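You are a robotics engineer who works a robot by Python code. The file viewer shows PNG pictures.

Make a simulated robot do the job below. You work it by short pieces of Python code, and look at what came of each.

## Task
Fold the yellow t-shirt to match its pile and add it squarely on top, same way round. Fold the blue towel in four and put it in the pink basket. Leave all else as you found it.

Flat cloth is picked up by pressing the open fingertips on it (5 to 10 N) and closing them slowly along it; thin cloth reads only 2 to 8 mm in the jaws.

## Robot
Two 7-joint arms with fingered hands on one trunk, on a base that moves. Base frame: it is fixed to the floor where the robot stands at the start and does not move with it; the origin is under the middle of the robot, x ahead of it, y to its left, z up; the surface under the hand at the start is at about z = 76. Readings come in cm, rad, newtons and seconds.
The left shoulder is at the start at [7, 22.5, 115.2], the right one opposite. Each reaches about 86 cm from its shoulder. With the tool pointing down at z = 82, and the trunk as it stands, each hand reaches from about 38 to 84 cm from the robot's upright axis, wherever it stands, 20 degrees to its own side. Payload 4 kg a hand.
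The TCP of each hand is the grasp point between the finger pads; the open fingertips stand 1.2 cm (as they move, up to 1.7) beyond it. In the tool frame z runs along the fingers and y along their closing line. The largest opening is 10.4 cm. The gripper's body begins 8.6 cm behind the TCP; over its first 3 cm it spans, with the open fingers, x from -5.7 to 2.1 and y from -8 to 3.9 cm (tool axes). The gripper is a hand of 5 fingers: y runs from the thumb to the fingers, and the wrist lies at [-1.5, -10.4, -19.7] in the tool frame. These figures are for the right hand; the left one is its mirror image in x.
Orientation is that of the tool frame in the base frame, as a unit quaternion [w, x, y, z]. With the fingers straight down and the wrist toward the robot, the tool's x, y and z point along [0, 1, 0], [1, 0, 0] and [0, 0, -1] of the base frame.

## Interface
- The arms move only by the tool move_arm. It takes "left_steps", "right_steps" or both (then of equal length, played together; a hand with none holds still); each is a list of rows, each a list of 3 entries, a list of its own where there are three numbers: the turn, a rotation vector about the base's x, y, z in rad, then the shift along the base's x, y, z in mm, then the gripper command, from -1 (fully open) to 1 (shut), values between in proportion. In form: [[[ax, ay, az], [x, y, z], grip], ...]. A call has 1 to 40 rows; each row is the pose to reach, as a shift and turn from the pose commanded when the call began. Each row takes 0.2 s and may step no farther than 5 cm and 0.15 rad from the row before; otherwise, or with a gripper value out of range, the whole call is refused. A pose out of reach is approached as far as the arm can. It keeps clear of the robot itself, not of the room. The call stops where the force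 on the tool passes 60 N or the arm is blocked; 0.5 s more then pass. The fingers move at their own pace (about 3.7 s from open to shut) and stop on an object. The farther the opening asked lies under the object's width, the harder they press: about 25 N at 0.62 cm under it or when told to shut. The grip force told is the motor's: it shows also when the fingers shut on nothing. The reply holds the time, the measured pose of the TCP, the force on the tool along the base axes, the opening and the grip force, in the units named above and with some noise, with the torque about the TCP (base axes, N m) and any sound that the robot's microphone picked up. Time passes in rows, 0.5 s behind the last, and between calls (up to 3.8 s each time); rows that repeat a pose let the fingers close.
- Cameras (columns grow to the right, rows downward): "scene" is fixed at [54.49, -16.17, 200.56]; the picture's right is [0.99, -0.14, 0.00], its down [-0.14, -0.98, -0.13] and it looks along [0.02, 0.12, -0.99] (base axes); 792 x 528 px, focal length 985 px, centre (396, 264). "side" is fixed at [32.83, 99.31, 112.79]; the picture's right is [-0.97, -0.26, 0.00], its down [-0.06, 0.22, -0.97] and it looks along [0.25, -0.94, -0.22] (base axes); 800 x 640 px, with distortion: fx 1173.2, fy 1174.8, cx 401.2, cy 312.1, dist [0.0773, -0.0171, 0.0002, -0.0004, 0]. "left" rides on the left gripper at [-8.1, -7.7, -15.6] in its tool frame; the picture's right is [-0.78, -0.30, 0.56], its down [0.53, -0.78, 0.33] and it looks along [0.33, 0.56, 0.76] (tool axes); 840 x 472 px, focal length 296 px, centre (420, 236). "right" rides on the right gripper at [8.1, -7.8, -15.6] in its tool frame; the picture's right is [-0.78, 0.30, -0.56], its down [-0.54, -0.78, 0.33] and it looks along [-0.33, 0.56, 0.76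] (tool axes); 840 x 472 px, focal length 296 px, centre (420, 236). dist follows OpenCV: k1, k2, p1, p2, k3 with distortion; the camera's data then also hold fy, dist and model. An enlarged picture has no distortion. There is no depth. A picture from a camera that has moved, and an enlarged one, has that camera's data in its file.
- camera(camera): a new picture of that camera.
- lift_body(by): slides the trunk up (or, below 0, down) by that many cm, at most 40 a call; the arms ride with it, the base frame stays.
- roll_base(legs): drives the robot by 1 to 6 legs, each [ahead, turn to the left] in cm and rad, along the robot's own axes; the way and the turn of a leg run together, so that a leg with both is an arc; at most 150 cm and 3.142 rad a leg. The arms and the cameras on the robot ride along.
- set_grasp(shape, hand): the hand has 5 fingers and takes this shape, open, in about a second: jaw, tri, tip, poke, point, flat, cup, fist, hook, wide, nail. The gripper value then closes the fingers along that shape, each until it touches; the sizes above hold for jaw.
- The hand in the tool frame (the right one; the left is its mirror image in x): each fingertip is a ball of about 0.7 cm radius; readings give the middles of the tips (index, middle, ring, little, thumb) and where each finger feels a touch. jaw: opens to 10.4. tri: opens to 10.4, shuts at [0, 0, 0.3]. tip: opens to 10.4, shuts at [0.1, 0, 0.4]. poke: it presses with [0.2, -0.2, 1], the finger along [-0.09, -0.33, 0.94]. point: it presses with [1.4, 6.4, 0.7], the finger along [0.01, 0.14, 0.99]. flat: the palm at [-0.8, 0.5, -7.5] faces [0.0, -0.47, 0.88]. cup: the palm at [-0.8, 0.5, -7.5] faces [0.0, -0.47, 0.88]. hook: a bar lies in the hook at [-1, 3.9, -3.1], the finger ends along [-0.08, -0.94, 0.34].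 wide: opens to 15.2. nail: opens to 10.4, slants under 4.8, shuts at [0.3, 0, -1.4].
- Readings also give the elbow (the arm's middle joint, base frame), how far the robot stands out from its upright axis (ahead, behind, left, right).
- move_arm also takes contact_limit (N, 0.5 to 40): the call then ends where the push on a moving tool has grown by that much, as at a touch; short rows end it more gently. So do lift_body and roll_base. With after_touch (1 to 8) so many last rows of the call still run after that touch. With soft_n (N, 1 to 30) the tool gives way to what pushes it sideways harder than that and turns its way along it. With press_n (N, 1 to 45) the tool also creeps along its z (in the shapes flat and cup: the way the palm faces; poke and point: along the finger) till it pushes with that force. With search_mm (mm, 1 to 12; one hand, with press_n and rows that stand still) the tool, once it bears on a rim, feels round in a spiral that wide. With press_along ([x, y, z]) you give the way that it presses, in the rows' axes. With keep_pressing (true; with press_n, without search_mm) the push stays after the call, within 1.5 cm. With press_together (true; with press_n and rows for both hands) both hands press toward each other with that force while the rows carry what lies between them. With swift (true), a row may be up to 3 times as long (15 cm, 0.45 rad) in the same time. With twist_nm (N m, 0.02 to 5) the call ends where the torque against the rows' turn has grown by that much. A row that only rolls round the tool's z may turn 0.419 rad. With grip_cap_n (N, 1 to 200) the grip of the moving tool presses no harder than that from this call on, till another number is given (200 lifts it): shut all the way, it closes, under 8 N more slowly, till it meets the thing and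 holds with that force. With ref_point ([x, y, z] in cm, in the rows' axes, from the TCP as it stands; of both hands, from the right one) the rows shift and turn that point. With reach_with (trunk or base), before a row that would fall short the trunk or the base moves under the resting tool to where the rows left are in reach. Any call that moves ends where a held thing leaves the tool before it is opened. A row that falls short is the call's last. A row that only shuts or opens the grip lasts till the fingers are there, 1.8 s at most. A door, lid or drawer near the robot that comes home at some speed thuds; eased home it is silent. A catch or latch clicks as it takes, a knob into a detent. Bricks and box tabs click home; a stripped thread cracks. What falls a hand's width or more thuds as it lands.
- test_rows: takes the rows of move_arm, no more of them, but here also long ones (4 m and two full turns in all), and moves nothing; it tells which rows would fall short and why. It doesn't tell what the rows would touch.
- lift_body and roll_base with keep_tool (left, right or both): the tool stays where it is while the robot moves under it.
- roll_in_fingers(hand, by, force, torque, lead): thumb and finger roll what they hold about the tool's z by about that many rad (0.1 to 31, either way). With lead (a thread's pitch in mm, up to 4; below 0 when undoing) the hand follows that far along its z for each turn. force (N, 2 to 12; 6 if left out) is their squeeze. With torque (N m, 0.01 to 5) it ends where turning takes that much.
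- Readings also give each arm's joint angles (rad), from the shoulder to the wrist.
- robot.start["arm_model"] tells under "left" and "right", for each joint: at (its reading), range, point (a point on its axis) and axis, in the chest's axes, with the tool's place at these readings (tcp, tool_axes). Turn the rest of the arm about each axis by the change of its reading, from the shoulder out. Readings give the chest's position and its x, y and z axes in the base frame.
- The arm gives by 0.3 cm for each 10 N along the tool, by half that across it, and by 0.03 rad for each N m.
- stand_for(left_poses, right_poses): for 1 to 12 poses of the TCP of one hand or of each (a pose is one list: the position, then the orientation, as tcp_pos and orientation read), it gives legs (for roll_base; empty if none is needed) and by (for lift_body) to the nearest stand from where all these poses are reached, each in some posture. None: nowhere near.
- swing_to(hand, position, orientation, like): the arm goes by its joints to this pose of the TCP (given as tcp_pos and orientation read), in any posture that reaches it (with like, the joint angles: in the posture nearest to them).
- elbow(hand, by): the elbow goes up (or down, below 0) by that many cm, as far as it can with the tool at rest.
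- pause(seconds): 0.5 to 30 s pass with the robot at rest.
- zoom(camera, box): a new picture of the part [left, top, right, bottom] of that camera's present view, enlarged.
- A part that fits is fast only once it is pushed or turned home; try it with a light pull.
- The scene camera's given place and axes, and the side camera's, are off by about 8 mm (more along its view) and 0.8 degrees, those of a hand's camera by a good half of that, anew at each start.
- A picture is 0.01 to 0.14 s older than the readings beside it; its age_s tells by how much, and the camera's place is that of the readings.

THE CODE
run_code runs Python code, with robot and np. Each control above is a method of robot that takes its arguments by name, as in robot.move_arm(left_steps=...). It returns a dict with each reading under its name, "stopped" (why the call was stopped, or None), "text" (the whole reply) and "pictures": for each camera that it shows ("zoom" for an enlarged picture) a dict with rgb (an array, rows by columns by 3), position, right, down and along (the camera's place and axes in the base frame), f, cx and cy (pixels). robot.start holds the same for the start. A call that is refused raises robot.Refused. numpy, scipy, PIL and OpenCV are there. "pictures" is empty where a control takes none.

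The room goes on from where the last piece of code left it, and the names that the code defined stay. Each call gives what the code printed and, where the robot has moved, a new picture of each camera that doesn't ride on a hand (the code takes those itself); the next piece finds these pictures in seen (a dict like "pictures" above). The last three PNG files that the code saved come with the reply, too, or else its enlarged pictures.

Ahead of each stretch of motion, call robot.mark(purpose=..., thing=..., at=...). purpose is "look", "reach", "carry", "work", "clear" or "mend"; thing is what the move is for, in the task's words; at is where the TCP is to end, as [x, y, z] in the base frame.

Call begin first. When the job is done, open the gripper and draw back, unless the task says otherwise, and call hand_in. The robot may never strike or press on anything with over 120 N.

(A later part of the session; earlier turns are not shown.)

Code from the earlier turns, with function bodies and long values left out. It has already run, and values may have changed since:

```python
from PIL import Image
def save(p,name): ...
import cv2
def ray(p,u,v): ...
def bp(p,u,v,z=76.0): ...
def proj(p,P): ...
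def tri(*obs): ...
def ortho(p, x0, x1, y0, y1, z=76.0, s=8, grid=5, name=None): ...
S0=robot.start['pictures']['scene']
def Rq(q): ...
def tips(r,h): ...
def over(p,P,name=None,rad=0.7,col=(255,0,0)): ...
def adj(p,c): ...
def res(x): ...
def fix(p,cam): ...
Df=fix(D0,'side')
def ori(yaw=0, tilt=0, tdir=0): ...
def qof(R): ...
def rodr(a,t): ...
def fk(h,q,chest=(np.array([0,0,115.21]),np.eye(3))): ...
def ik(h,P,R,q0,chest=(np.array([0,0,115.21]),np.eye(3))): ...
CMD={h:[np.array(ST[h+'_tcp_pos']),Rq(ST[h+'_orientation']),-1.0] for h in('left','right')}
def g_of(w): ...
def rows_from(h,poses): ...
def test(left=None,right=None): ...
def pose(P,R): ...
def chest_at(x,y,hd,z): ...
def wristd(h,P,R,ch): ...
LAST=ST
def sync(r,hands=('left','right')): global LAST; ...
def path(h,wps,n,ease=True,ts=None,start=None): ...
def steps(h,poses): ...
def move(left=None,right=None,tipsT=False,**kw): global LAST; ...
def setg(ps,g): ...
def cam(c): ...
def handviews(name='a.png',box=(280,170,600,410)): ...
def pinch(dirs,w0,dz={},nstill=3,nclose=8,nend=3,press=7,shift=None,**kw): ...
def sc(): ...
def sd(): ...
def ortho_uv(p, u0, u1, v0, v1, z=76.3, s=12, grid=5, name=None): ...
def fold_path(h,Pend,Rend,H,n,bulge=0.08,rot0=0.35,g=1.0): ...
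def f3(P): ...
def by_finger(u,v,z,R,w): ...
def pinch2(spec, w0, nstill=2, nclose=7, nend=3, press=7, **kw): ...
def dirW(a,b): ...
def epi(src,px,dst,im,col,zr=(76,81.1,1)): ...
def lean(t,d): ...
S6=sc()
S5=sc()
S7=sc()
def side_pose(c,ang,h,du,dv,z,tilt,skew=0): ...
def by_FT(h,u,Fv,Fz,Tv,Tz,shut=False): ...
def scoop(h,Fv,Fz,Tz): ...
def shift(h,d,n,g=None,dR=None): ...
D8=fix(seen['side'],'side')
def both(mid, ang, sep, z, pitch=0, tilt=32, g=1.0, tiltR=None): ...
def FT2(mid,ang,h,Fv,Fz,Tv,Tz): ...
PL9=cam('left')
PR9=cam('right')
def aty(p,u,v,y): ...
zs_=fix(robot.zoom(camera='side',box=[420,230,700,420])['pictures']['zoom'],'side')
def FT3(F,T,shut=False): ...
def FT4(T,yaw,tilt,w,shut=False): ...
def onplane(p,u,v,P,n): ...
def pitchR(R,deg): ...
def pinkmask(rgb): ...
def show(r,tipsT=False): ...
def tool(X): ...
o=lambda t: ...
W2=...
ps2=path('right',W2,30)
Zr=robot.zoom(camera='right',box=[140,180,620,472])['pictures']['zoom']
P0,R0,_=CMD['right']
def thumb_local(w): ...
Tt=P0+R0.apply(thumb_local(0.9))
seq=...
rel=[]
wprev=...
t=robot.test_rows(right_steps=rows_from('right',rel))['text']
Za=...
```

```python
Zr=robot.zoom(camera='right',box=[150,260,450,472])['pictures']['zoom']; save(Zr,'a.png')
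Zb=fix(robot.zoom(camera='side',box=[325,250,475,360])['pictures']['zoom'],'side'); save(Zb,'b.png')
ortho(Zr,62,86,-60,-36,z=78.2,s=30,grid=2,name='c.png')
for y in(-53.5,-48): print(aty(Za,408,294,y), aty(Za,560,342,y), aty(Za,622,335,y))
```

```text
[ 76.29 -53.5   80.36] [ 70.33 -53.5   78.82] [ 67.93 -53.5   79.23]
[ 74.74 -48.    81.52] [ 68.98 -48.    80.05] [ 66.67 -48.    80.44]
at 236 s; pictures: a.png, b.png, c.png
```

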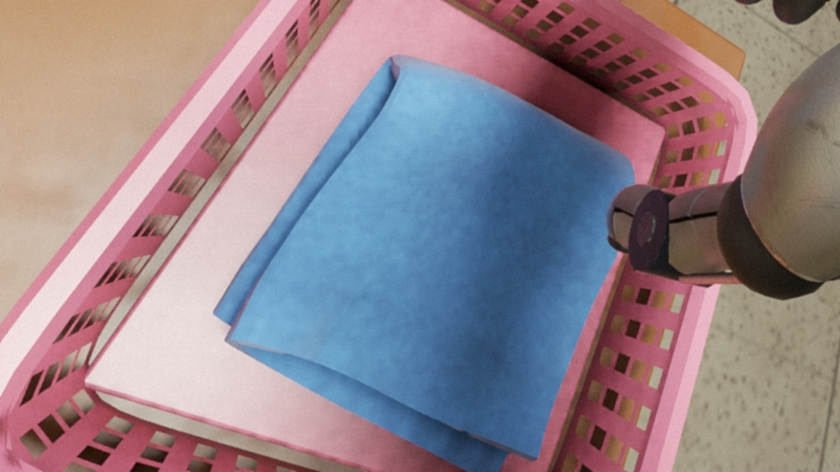

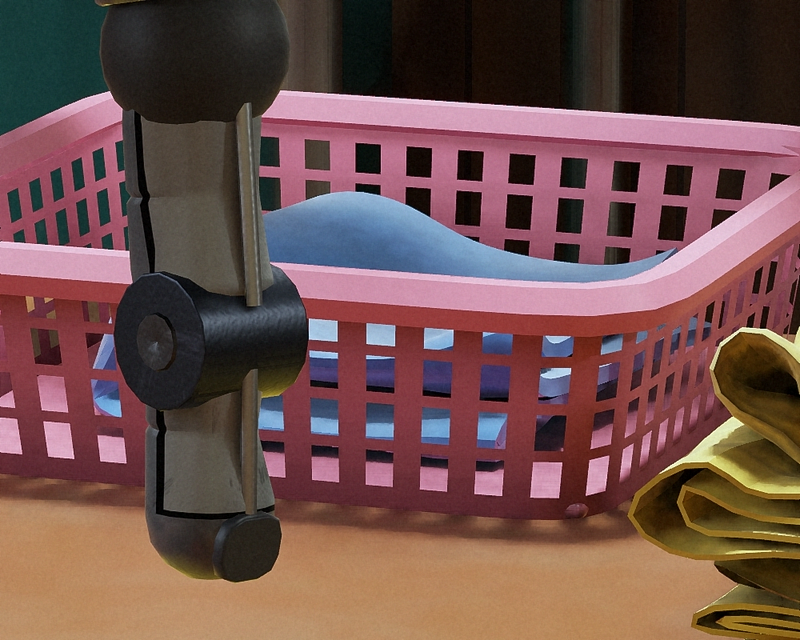

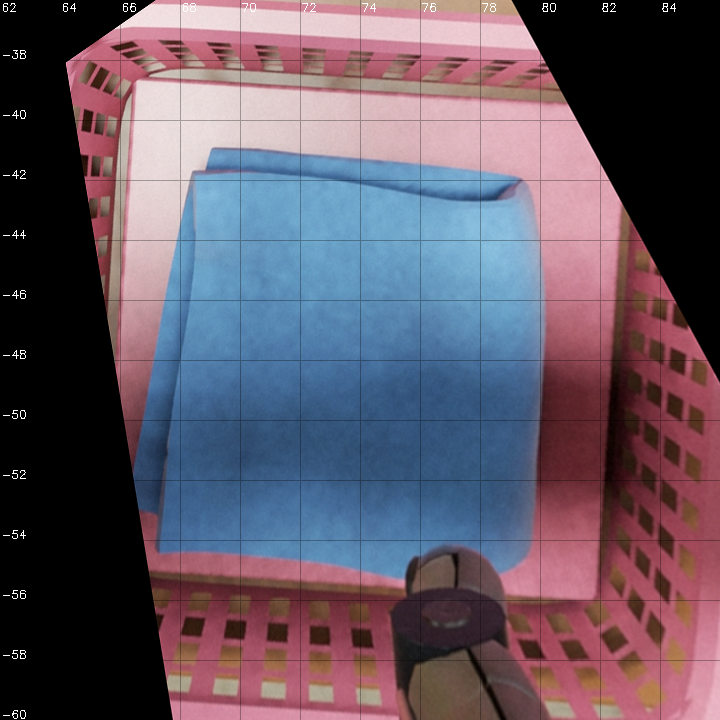

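```python
robot.mark(purpose='clear',thing='blue towel',at=[67,-46,103])
ps_=path('right',[(np.array([74,-47.3,99.5]),ori(-3,3,0),-0.7),(np.array([67,-46,103]),ori(-3,8,0),-1)],9)
t=robot.test_rows(right_steps=rows_from('right',ps_))['text']; print(t, steps('right',ps_))
if t.startswith('every'):
    r=move(right=ps_,tipsT=True)
Pr=cam('right'); save(Pr,'a.png')
Zp=fix(robot.zoom(camera='side',box=[280,220,680,420])['pictures']['zoom'],'side'); save(Zp,'b.png')
S9=sc()
Image.fromarray(np.hstack([ortho(S0,30,92,-36,34,z=76,s=9,grid=10),ortho(S9,30,92,-36,34,z=76,s=9,grid=10)])).save('c.png')
```

```text
every row is in reach
right fingertips at the last pose, as now bent (base frame): [[70.8, -45.8, 101.9], [70.7, -47.5, 101.9], [70.7, -49.2, 102.3], [71.1, -50.6, 103.5], [63.0, -46.0, 103.1]] (2.08, 0.023)
t 238.6 stopped None base [21.95, -6.66, -0.186] chest z 125.22
  right [ 66.93 -46.2  102.88] F [1.0, 0.0, 0.3] w 9.79 gf 0.1 elbow [32.1, -62.2, 122.3]
    tips [[0.57, 5.38, 0.46], [-1.12, 5.95, 0.29], [-2.78, 5.99, 0.17], [-4.34, 5.71, -1.9], [0.0, -6.07, 0.29]]
   ["right joints allow a turn about the tool's z of: [2.618, -3.316]"]
at 240 s; pictures: scene, side, a.png, b.png, c.png
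```

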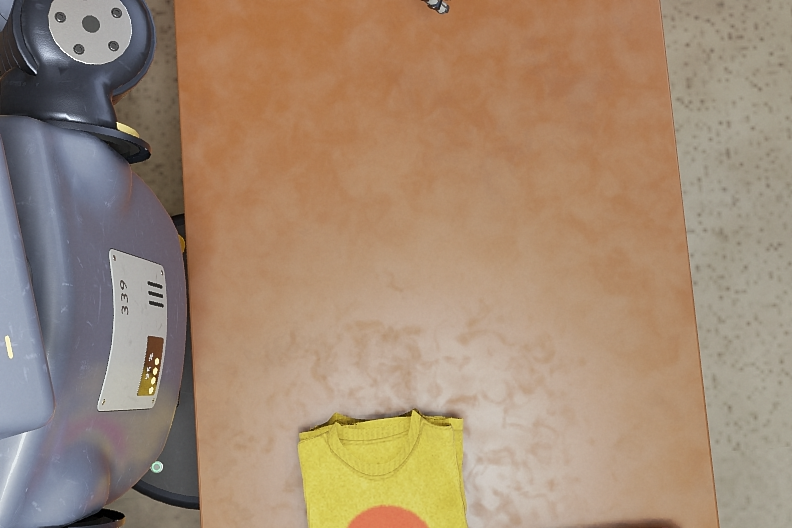

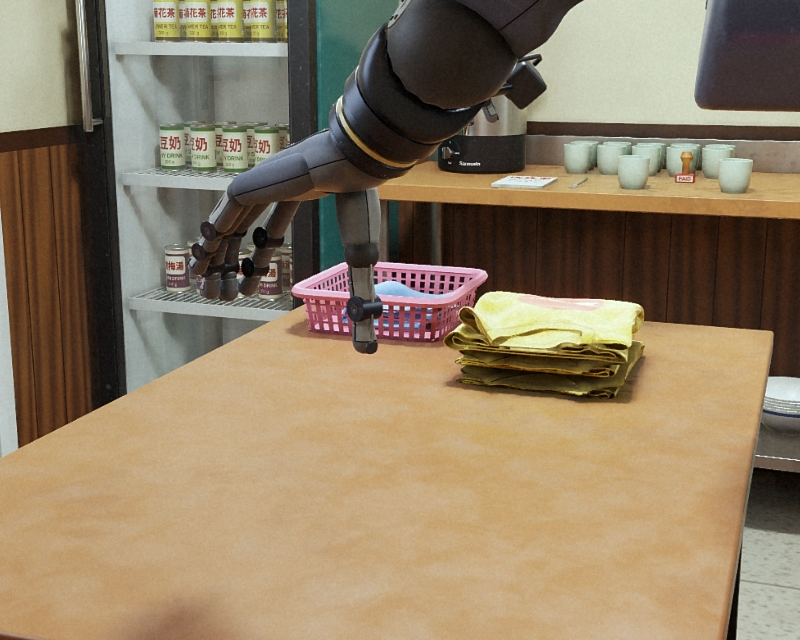

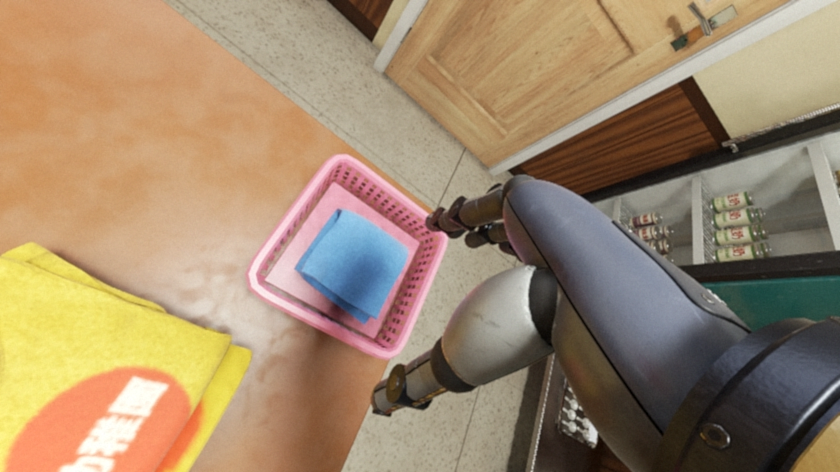

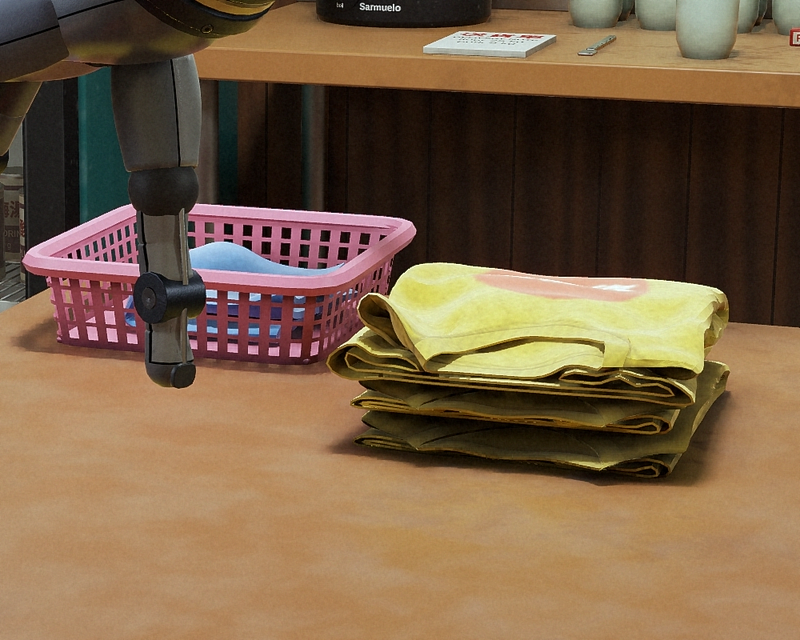

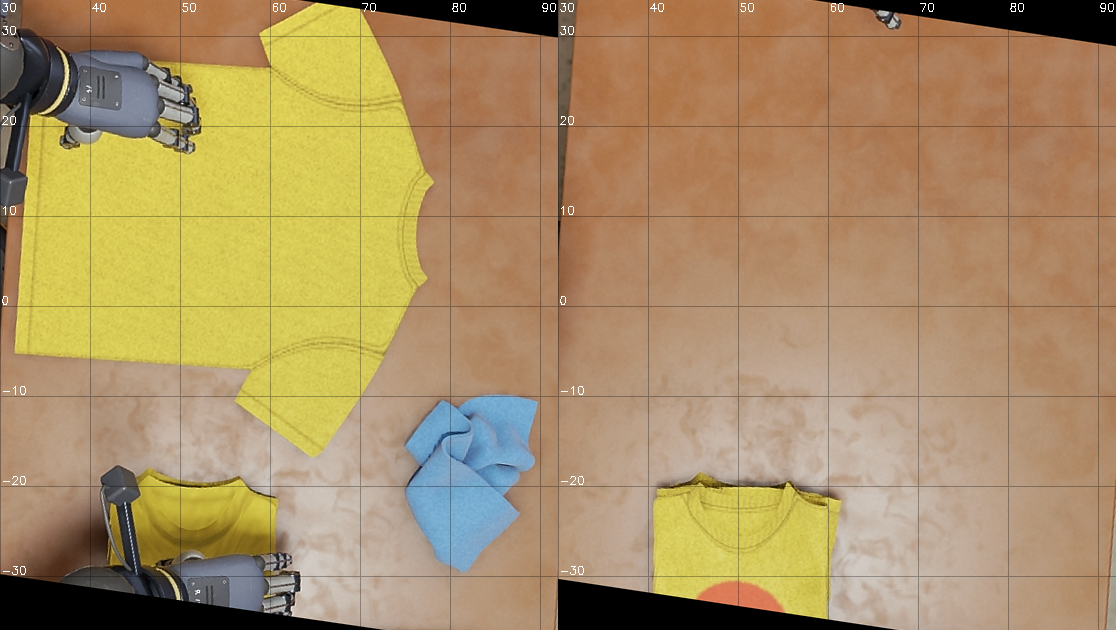

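```python
print(np.round(Pr['position'],1))
Image.fromarray(np.hstack([ortho(Pr,38,68,-48,-14,z=83.5,s=18,grid=2),ortho(Pr,38,68,-48,-14,z=80.5,s=18,grid=2)])).save('a.png')
D9=sd()
m0=pinkmask(Df['rgb'])[250:350,280:500]; m9=pinkmask(D9['rgb'])[250:350,280:500]
for m_ in(m0,m9):
    ys,xs=np.nonzero(m_); print(xs.min()+280,xs.max()+280,ys.min()+250,ys.max()+250)
Image.fromarray(cv2.resize(np.vstack([Df['rgb'][240:410,270:670],D9['rgb'][240:410,270:670]]).astype(np.uint8),None,fx=2.2,fy=2.2,interpolation=cv2.INTER_CUBIC)).save('b.png')
```

```text
[ 61.9 -37.6 119.3]
292 468 266 339
293 483 267 338
at 242 s; pictures: a.png, b.png
```

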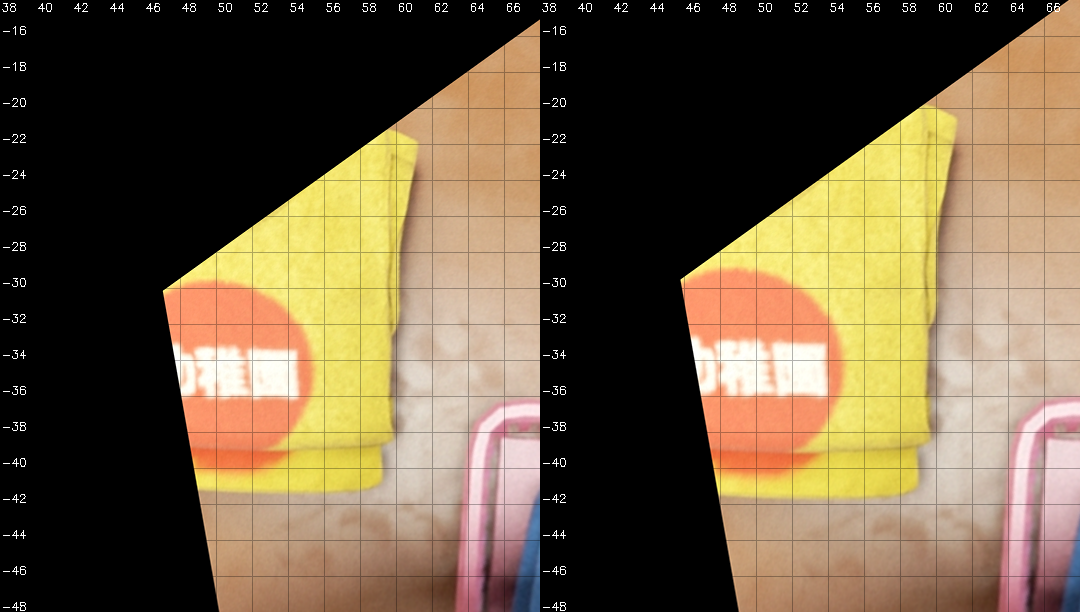

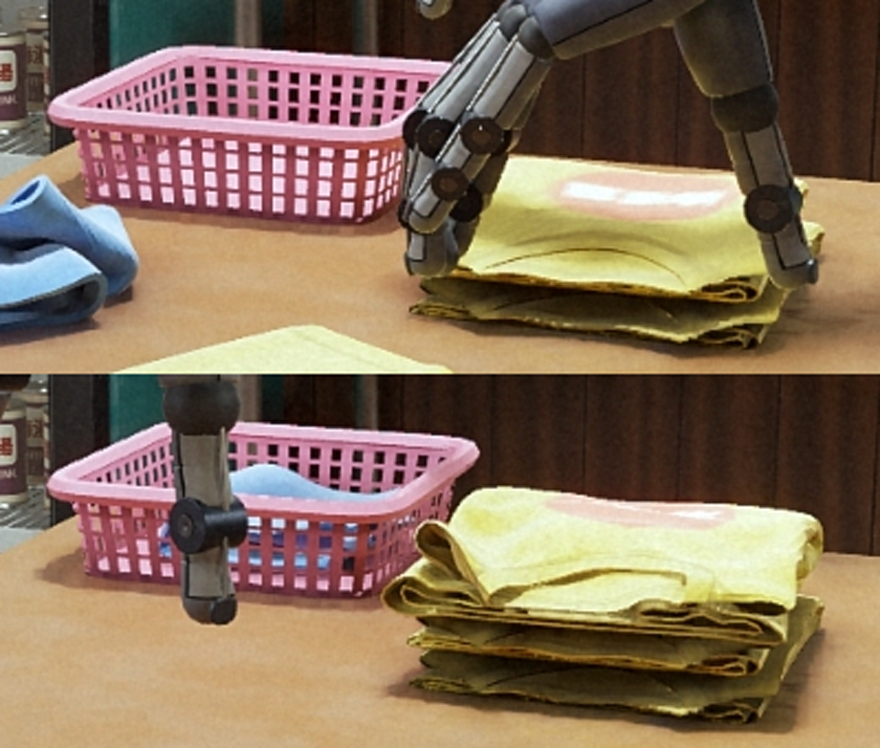

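```python
Zq=fix(robot.zoom(camera='side',box=[435,270,655,410])['pictures']['zoom'],'side'); save(Zq,'a.png')
Zh=robot.zoom(camera='right',box=[0,220,300,472])['pictures']['zoom']; save(Zh,'b.png')
for k in [k for k in list(globals().keys()) if isinstance(globals()[k],dict) and 'rgb' in globals()[k]]:
    p_=globals()[k]; u_=proj(p_,np.array([55,-39,82.])); H_,W_=p_['rgb'].shape[:2]
    if 0<u_[0]<W_ and 0<u_[1]<H_: print(k,np.round(p_['position'],1),round(p_['f']),np.round(u_))
import os,glob
print(sorted((round(os.path.getmtime(f))%100000,f) for f in glob.glob('*.png')))
```

```text
D0 [ 32.8  99.3 112.8] 1173 [520. 301.]
PR [ 46.6 -19.8 106.8] 296 [456. 354.]
zc [ 32.8  99.3 112.8] 3421 [314. 382.]
Df [ 32.9  99.8 112.9] 1173 [528. 300.]
PRf [ 46.6 -20.  106.6] 296 [454. 353.]
Z2 [ 46.6 -20.  106.6] 544 [685. 254.]
zp [ 32.9  99.8 112.9] 3626 [333. 165.]
D1 [ 32.9  99.8 112.9] 1173 [528. 300.]
ZP1 [ 32.9  99.8 112.9] 4282 [321. 137.]
PL2 [25.4  5.1 95.1] 296 [216. 163.]
D2 [ 32.9  99.8 112.9] 1173 [528. 300.]
pl_ [33.1 30.7 97.8] 296 [300. 109.]
D8 [ 32.9  99.8 112.9] 1173 [528. 300.]
PL9 [ 71.3 -22.5 100.6] 296 [373. 321.]
PR9 [ 30.7 -20.5 100.7] 296 [471. 250.]
zs_ [ 32.9  99.8 112.9] 3368 [310. 248.]
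PL10 [ 70.4  23.8 103.7] 296 [320. 171.]
Dx [ 32.9  99.8 112.9] 1173 [528. 300.]
ps [ 32.9  99.8 112.9] 1173 [528. 300.]
Pr [ 61.9 -37.6 119.3] 296 [207. 387.]
Zp [ 32.9  99.8 112.9] 2354 [497. 280.]
D9 [ 32.9  99.8 112.9] 1173 [528. 300.]
Zq [ 32.9  99.8 112.9] 4282 [339. 174.]
Zh [ 62.  -37.7 119.3] 554 [388. 313.]
[(29870, 'l.png'), (29871, 'r.png'), (29873, 'z.png'), (29899, 'z1.png'), (29901, 'z2.png'), (29902, 'z3.png'), (40589, 'side_now.png'), (40592, 'right_now.png'), (40594, 'scene_now.png'), (40613, 'zb.png'), (40615, 'left_now.png'), (41717, 'c.png'), (41801, 'a.png'), (41805, 'b.png')]
at 244 s; pictures: a.png, b.png
```

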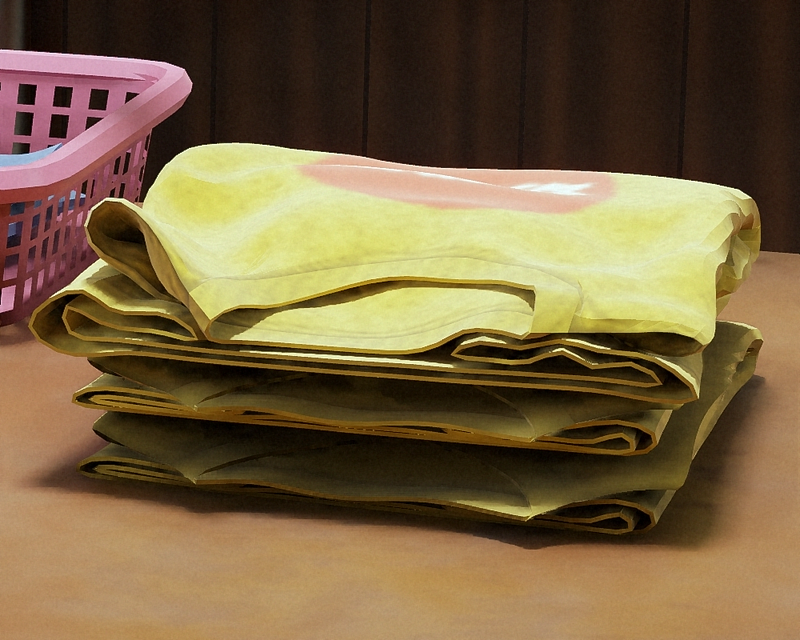

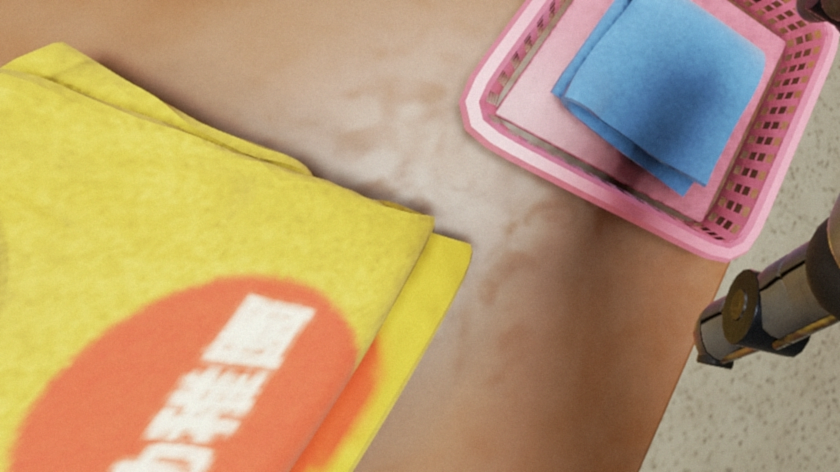

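```python
save(PL9,'a.png'); save(PR9,'b.png')
Zt=fix(robot.zoom(camera='side',box=[580,290,670,400])['pictures']['zoom'],'side')
Image.fromarray(np.hstack([zs_['rgb'],Zt['rgb']]).astype(np.uint8)).save('c.png')
```

```text
at 246 s; pictures: a.png, b.png, c.png
```

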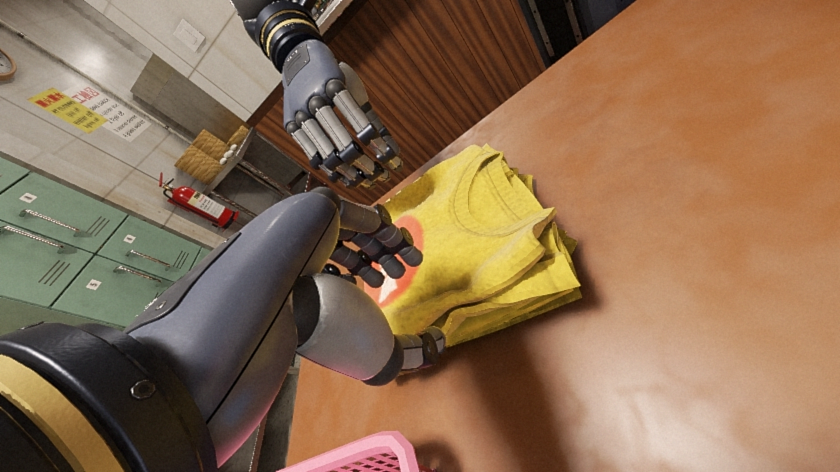

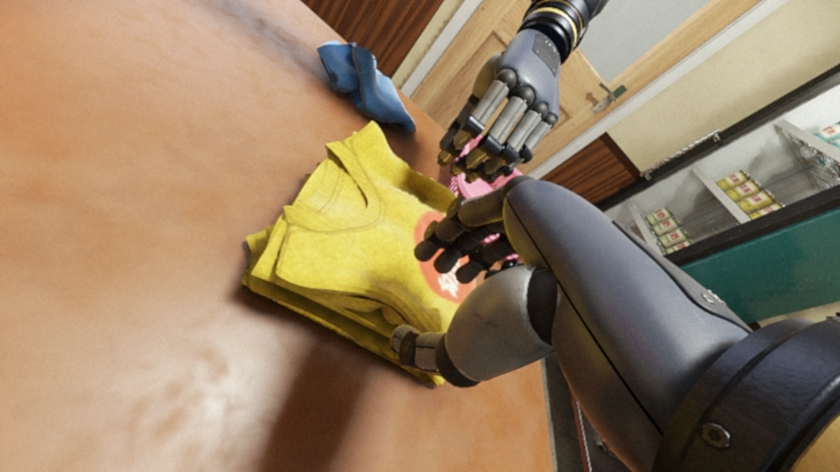

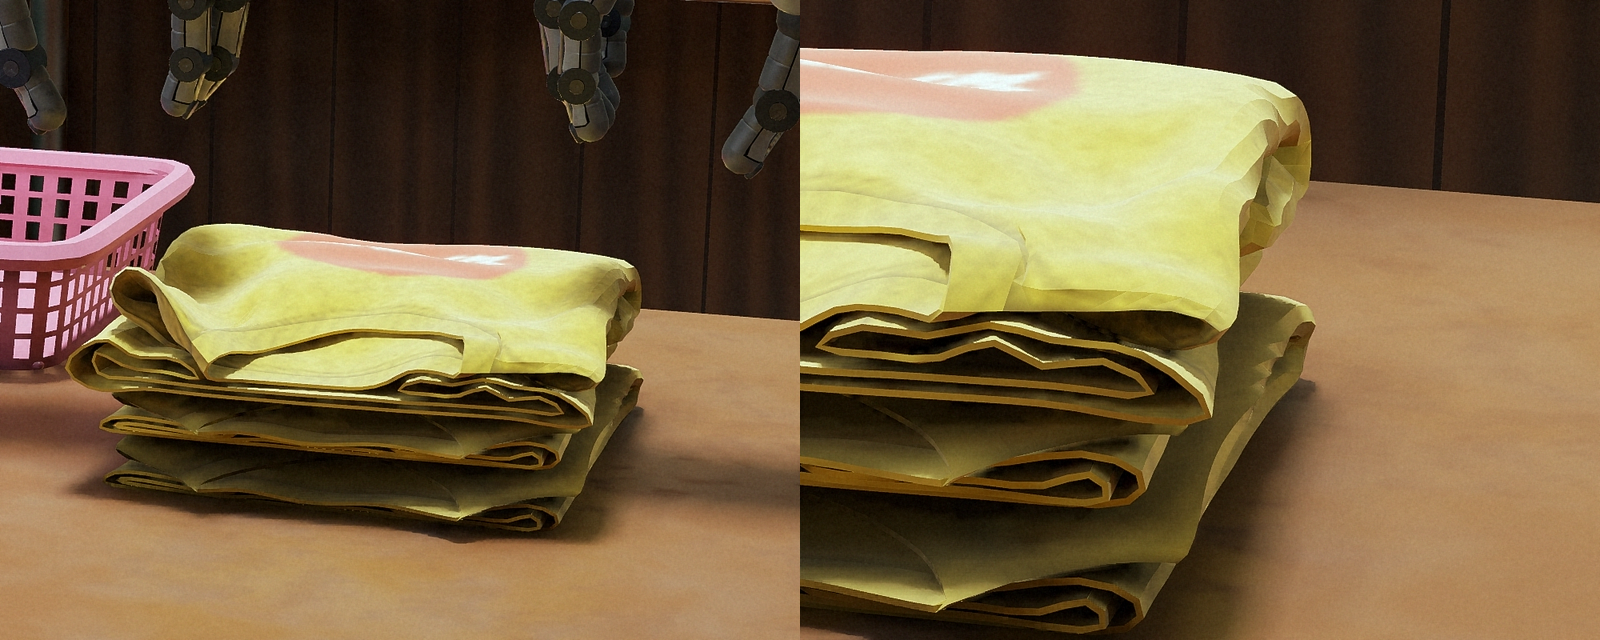

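```python
def lab(im,t):
    im=np.ascontiguousarray(cv2.resize(np.asarray(im).astype(np.uint8),(528,352))); cv2.putText(im,t,(5,25),0,.9,(255,255,255),2); return im
names=['S3','S4','S5','S6','S7','zp1','zp2','D8','pl_']
ims=[lab(globals()[k]['rgb'],k) for k in names]
Image.fromarray(np.vstack([np.hstack(ims[i:i+3]) for i in(0,3,6)])).save('a.png')
Zh2=robot.zoom(camera='right',box=[130,290,270,400])['pictures']['zoom']; save(Zh2,'b.png')
```

```text
at 248 s; pictures: a.png, b.png
```

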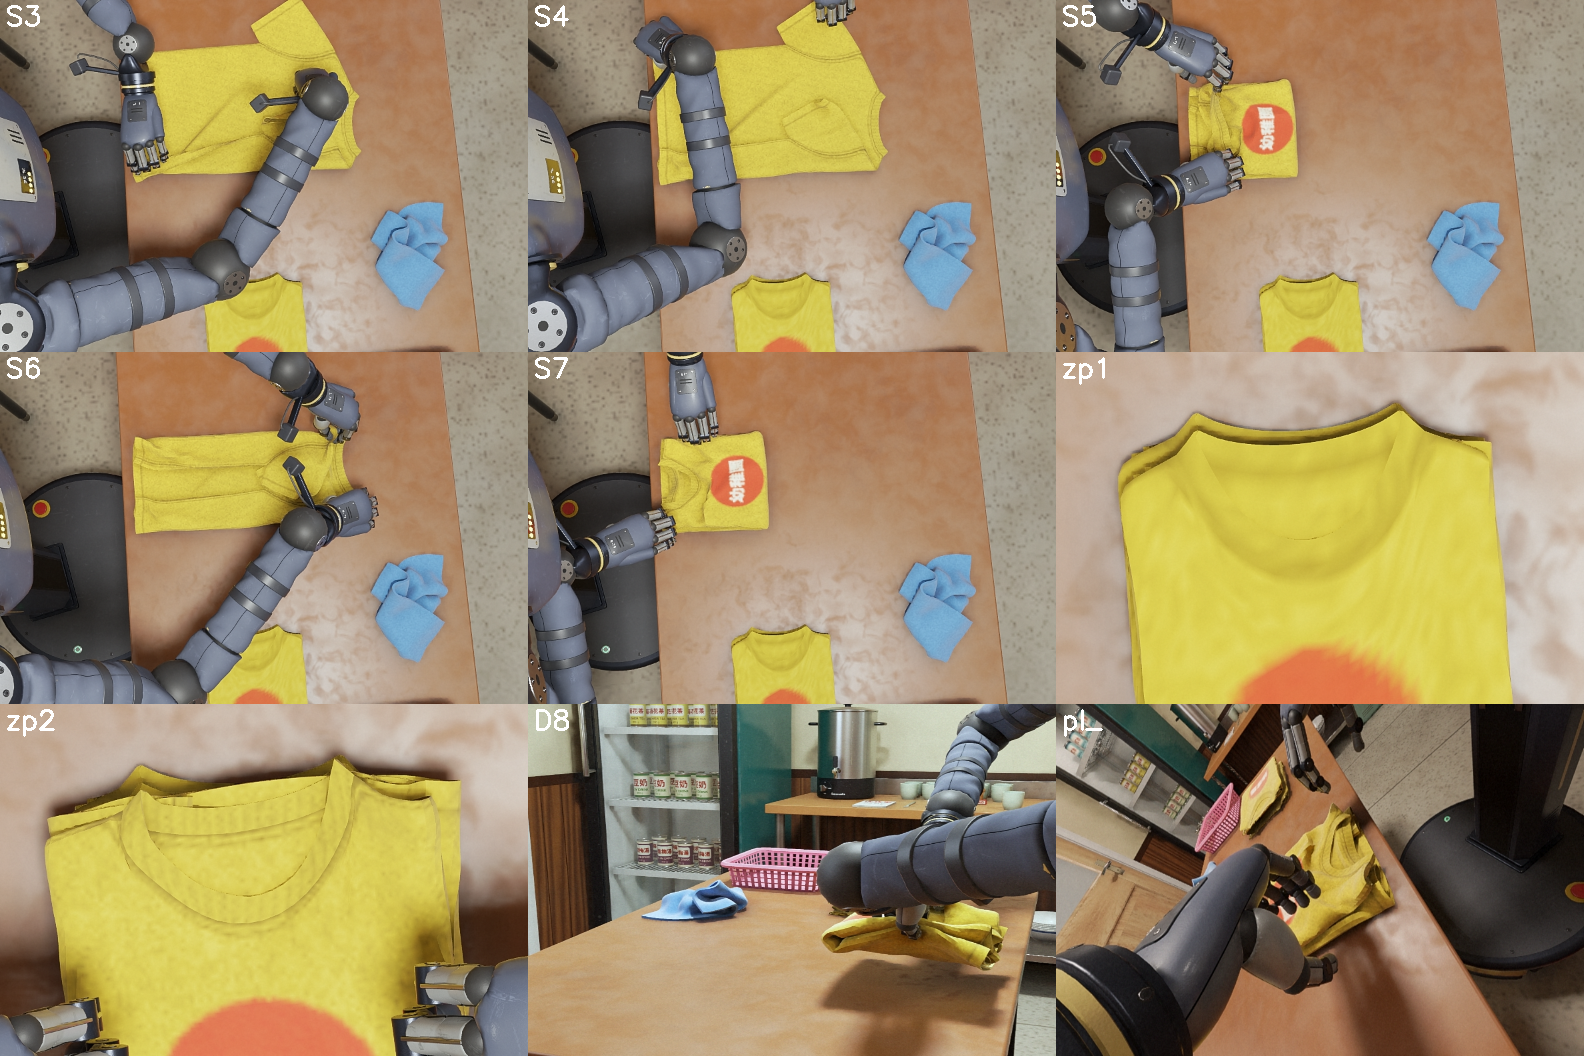

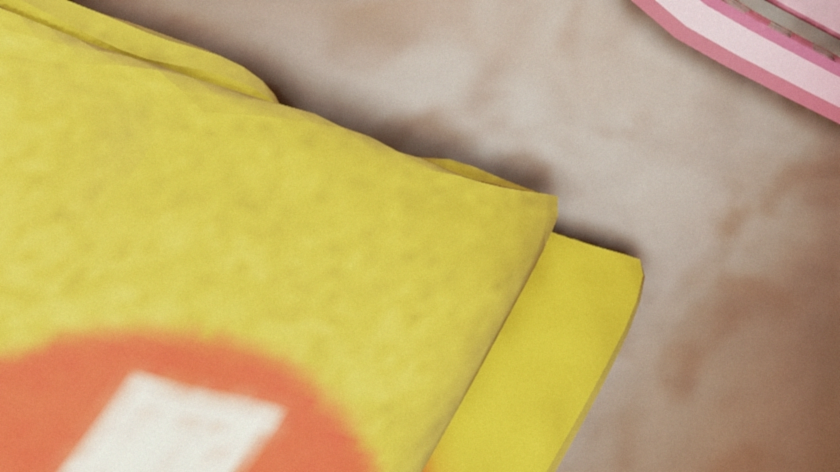

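```python
Image.fromarray(np.hstack([ortho(S7,28,58,-6,24,z=79,s=20,grid=2),ortho(S5,28,58,-6,24,z=79,s=20,grid=2)])).save('a.png')
Image.fromarray(cv2.resize(np.asarray(D8['rgb']).astype(np.uint8)[340:520,420:760],None,fx=3.5,fy=3.5,interpolation=cv2.INTER_CUBIC)).save('b.png')
ortho(S6,28,82,-6,24,z=77,s=20,grid=2,name='c.png')
```

```text
at 248 s; pictures: a.png, b.png, c.png
```

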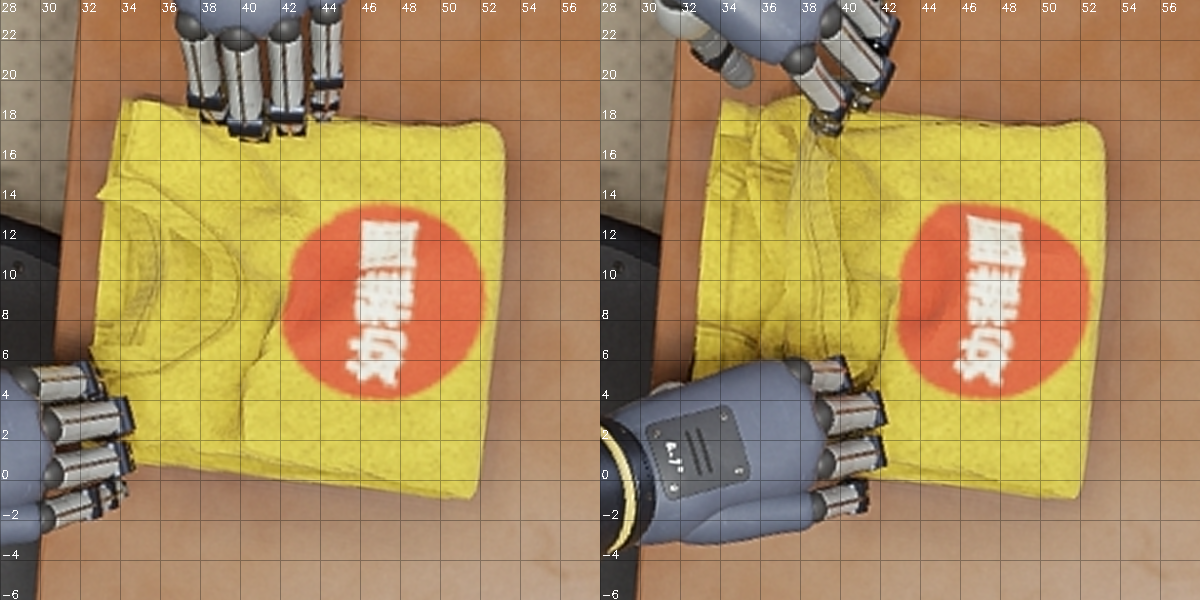

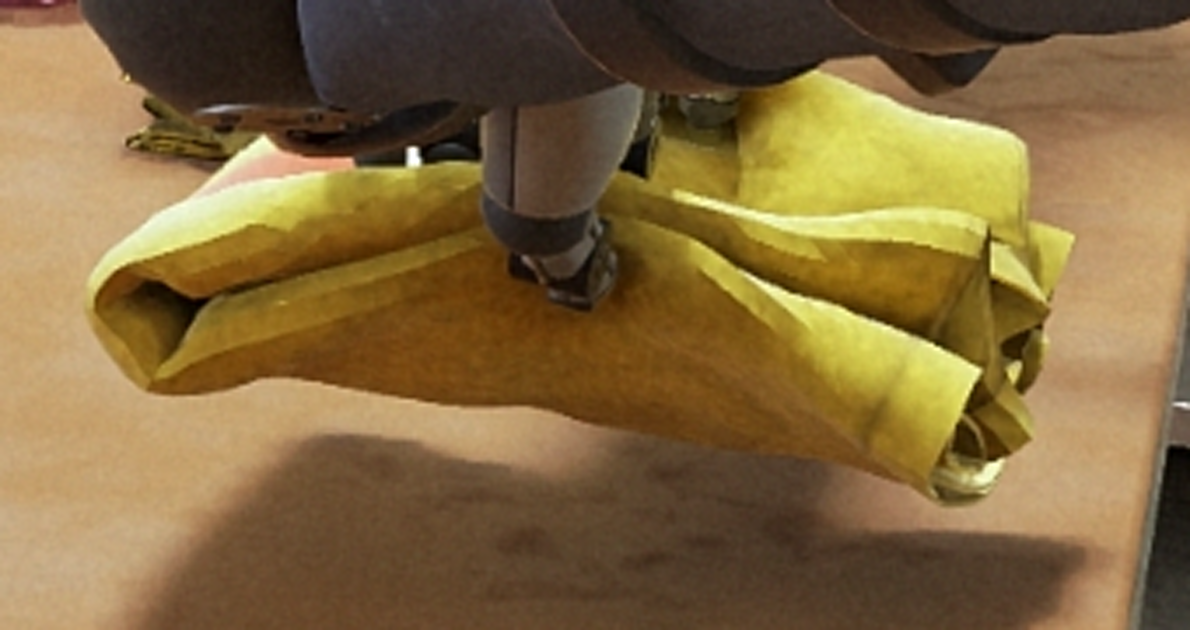

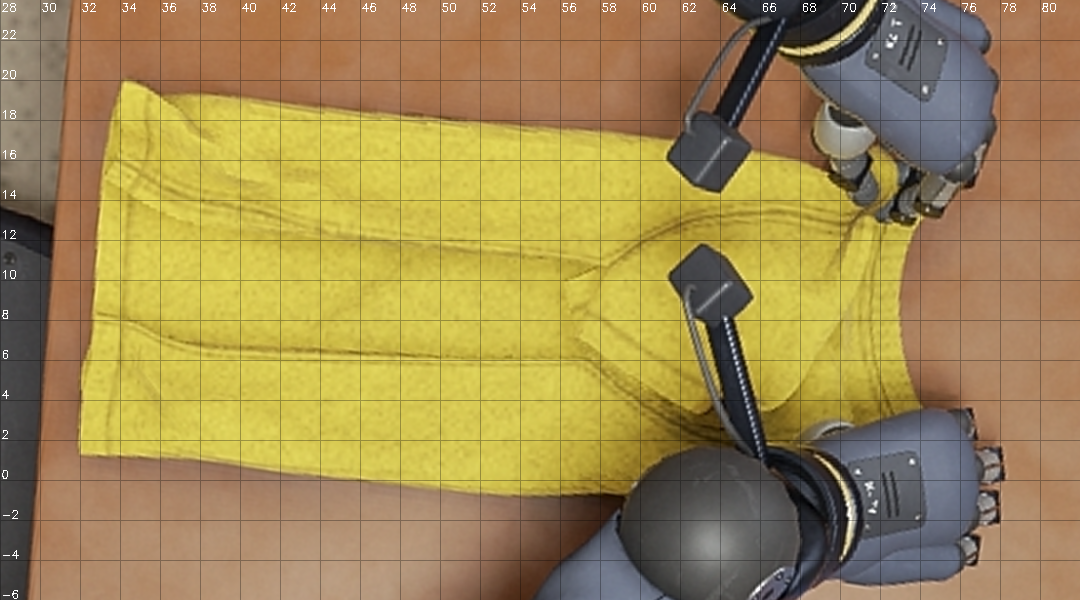

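Request:
hand_in()

```text
Handed in.
```

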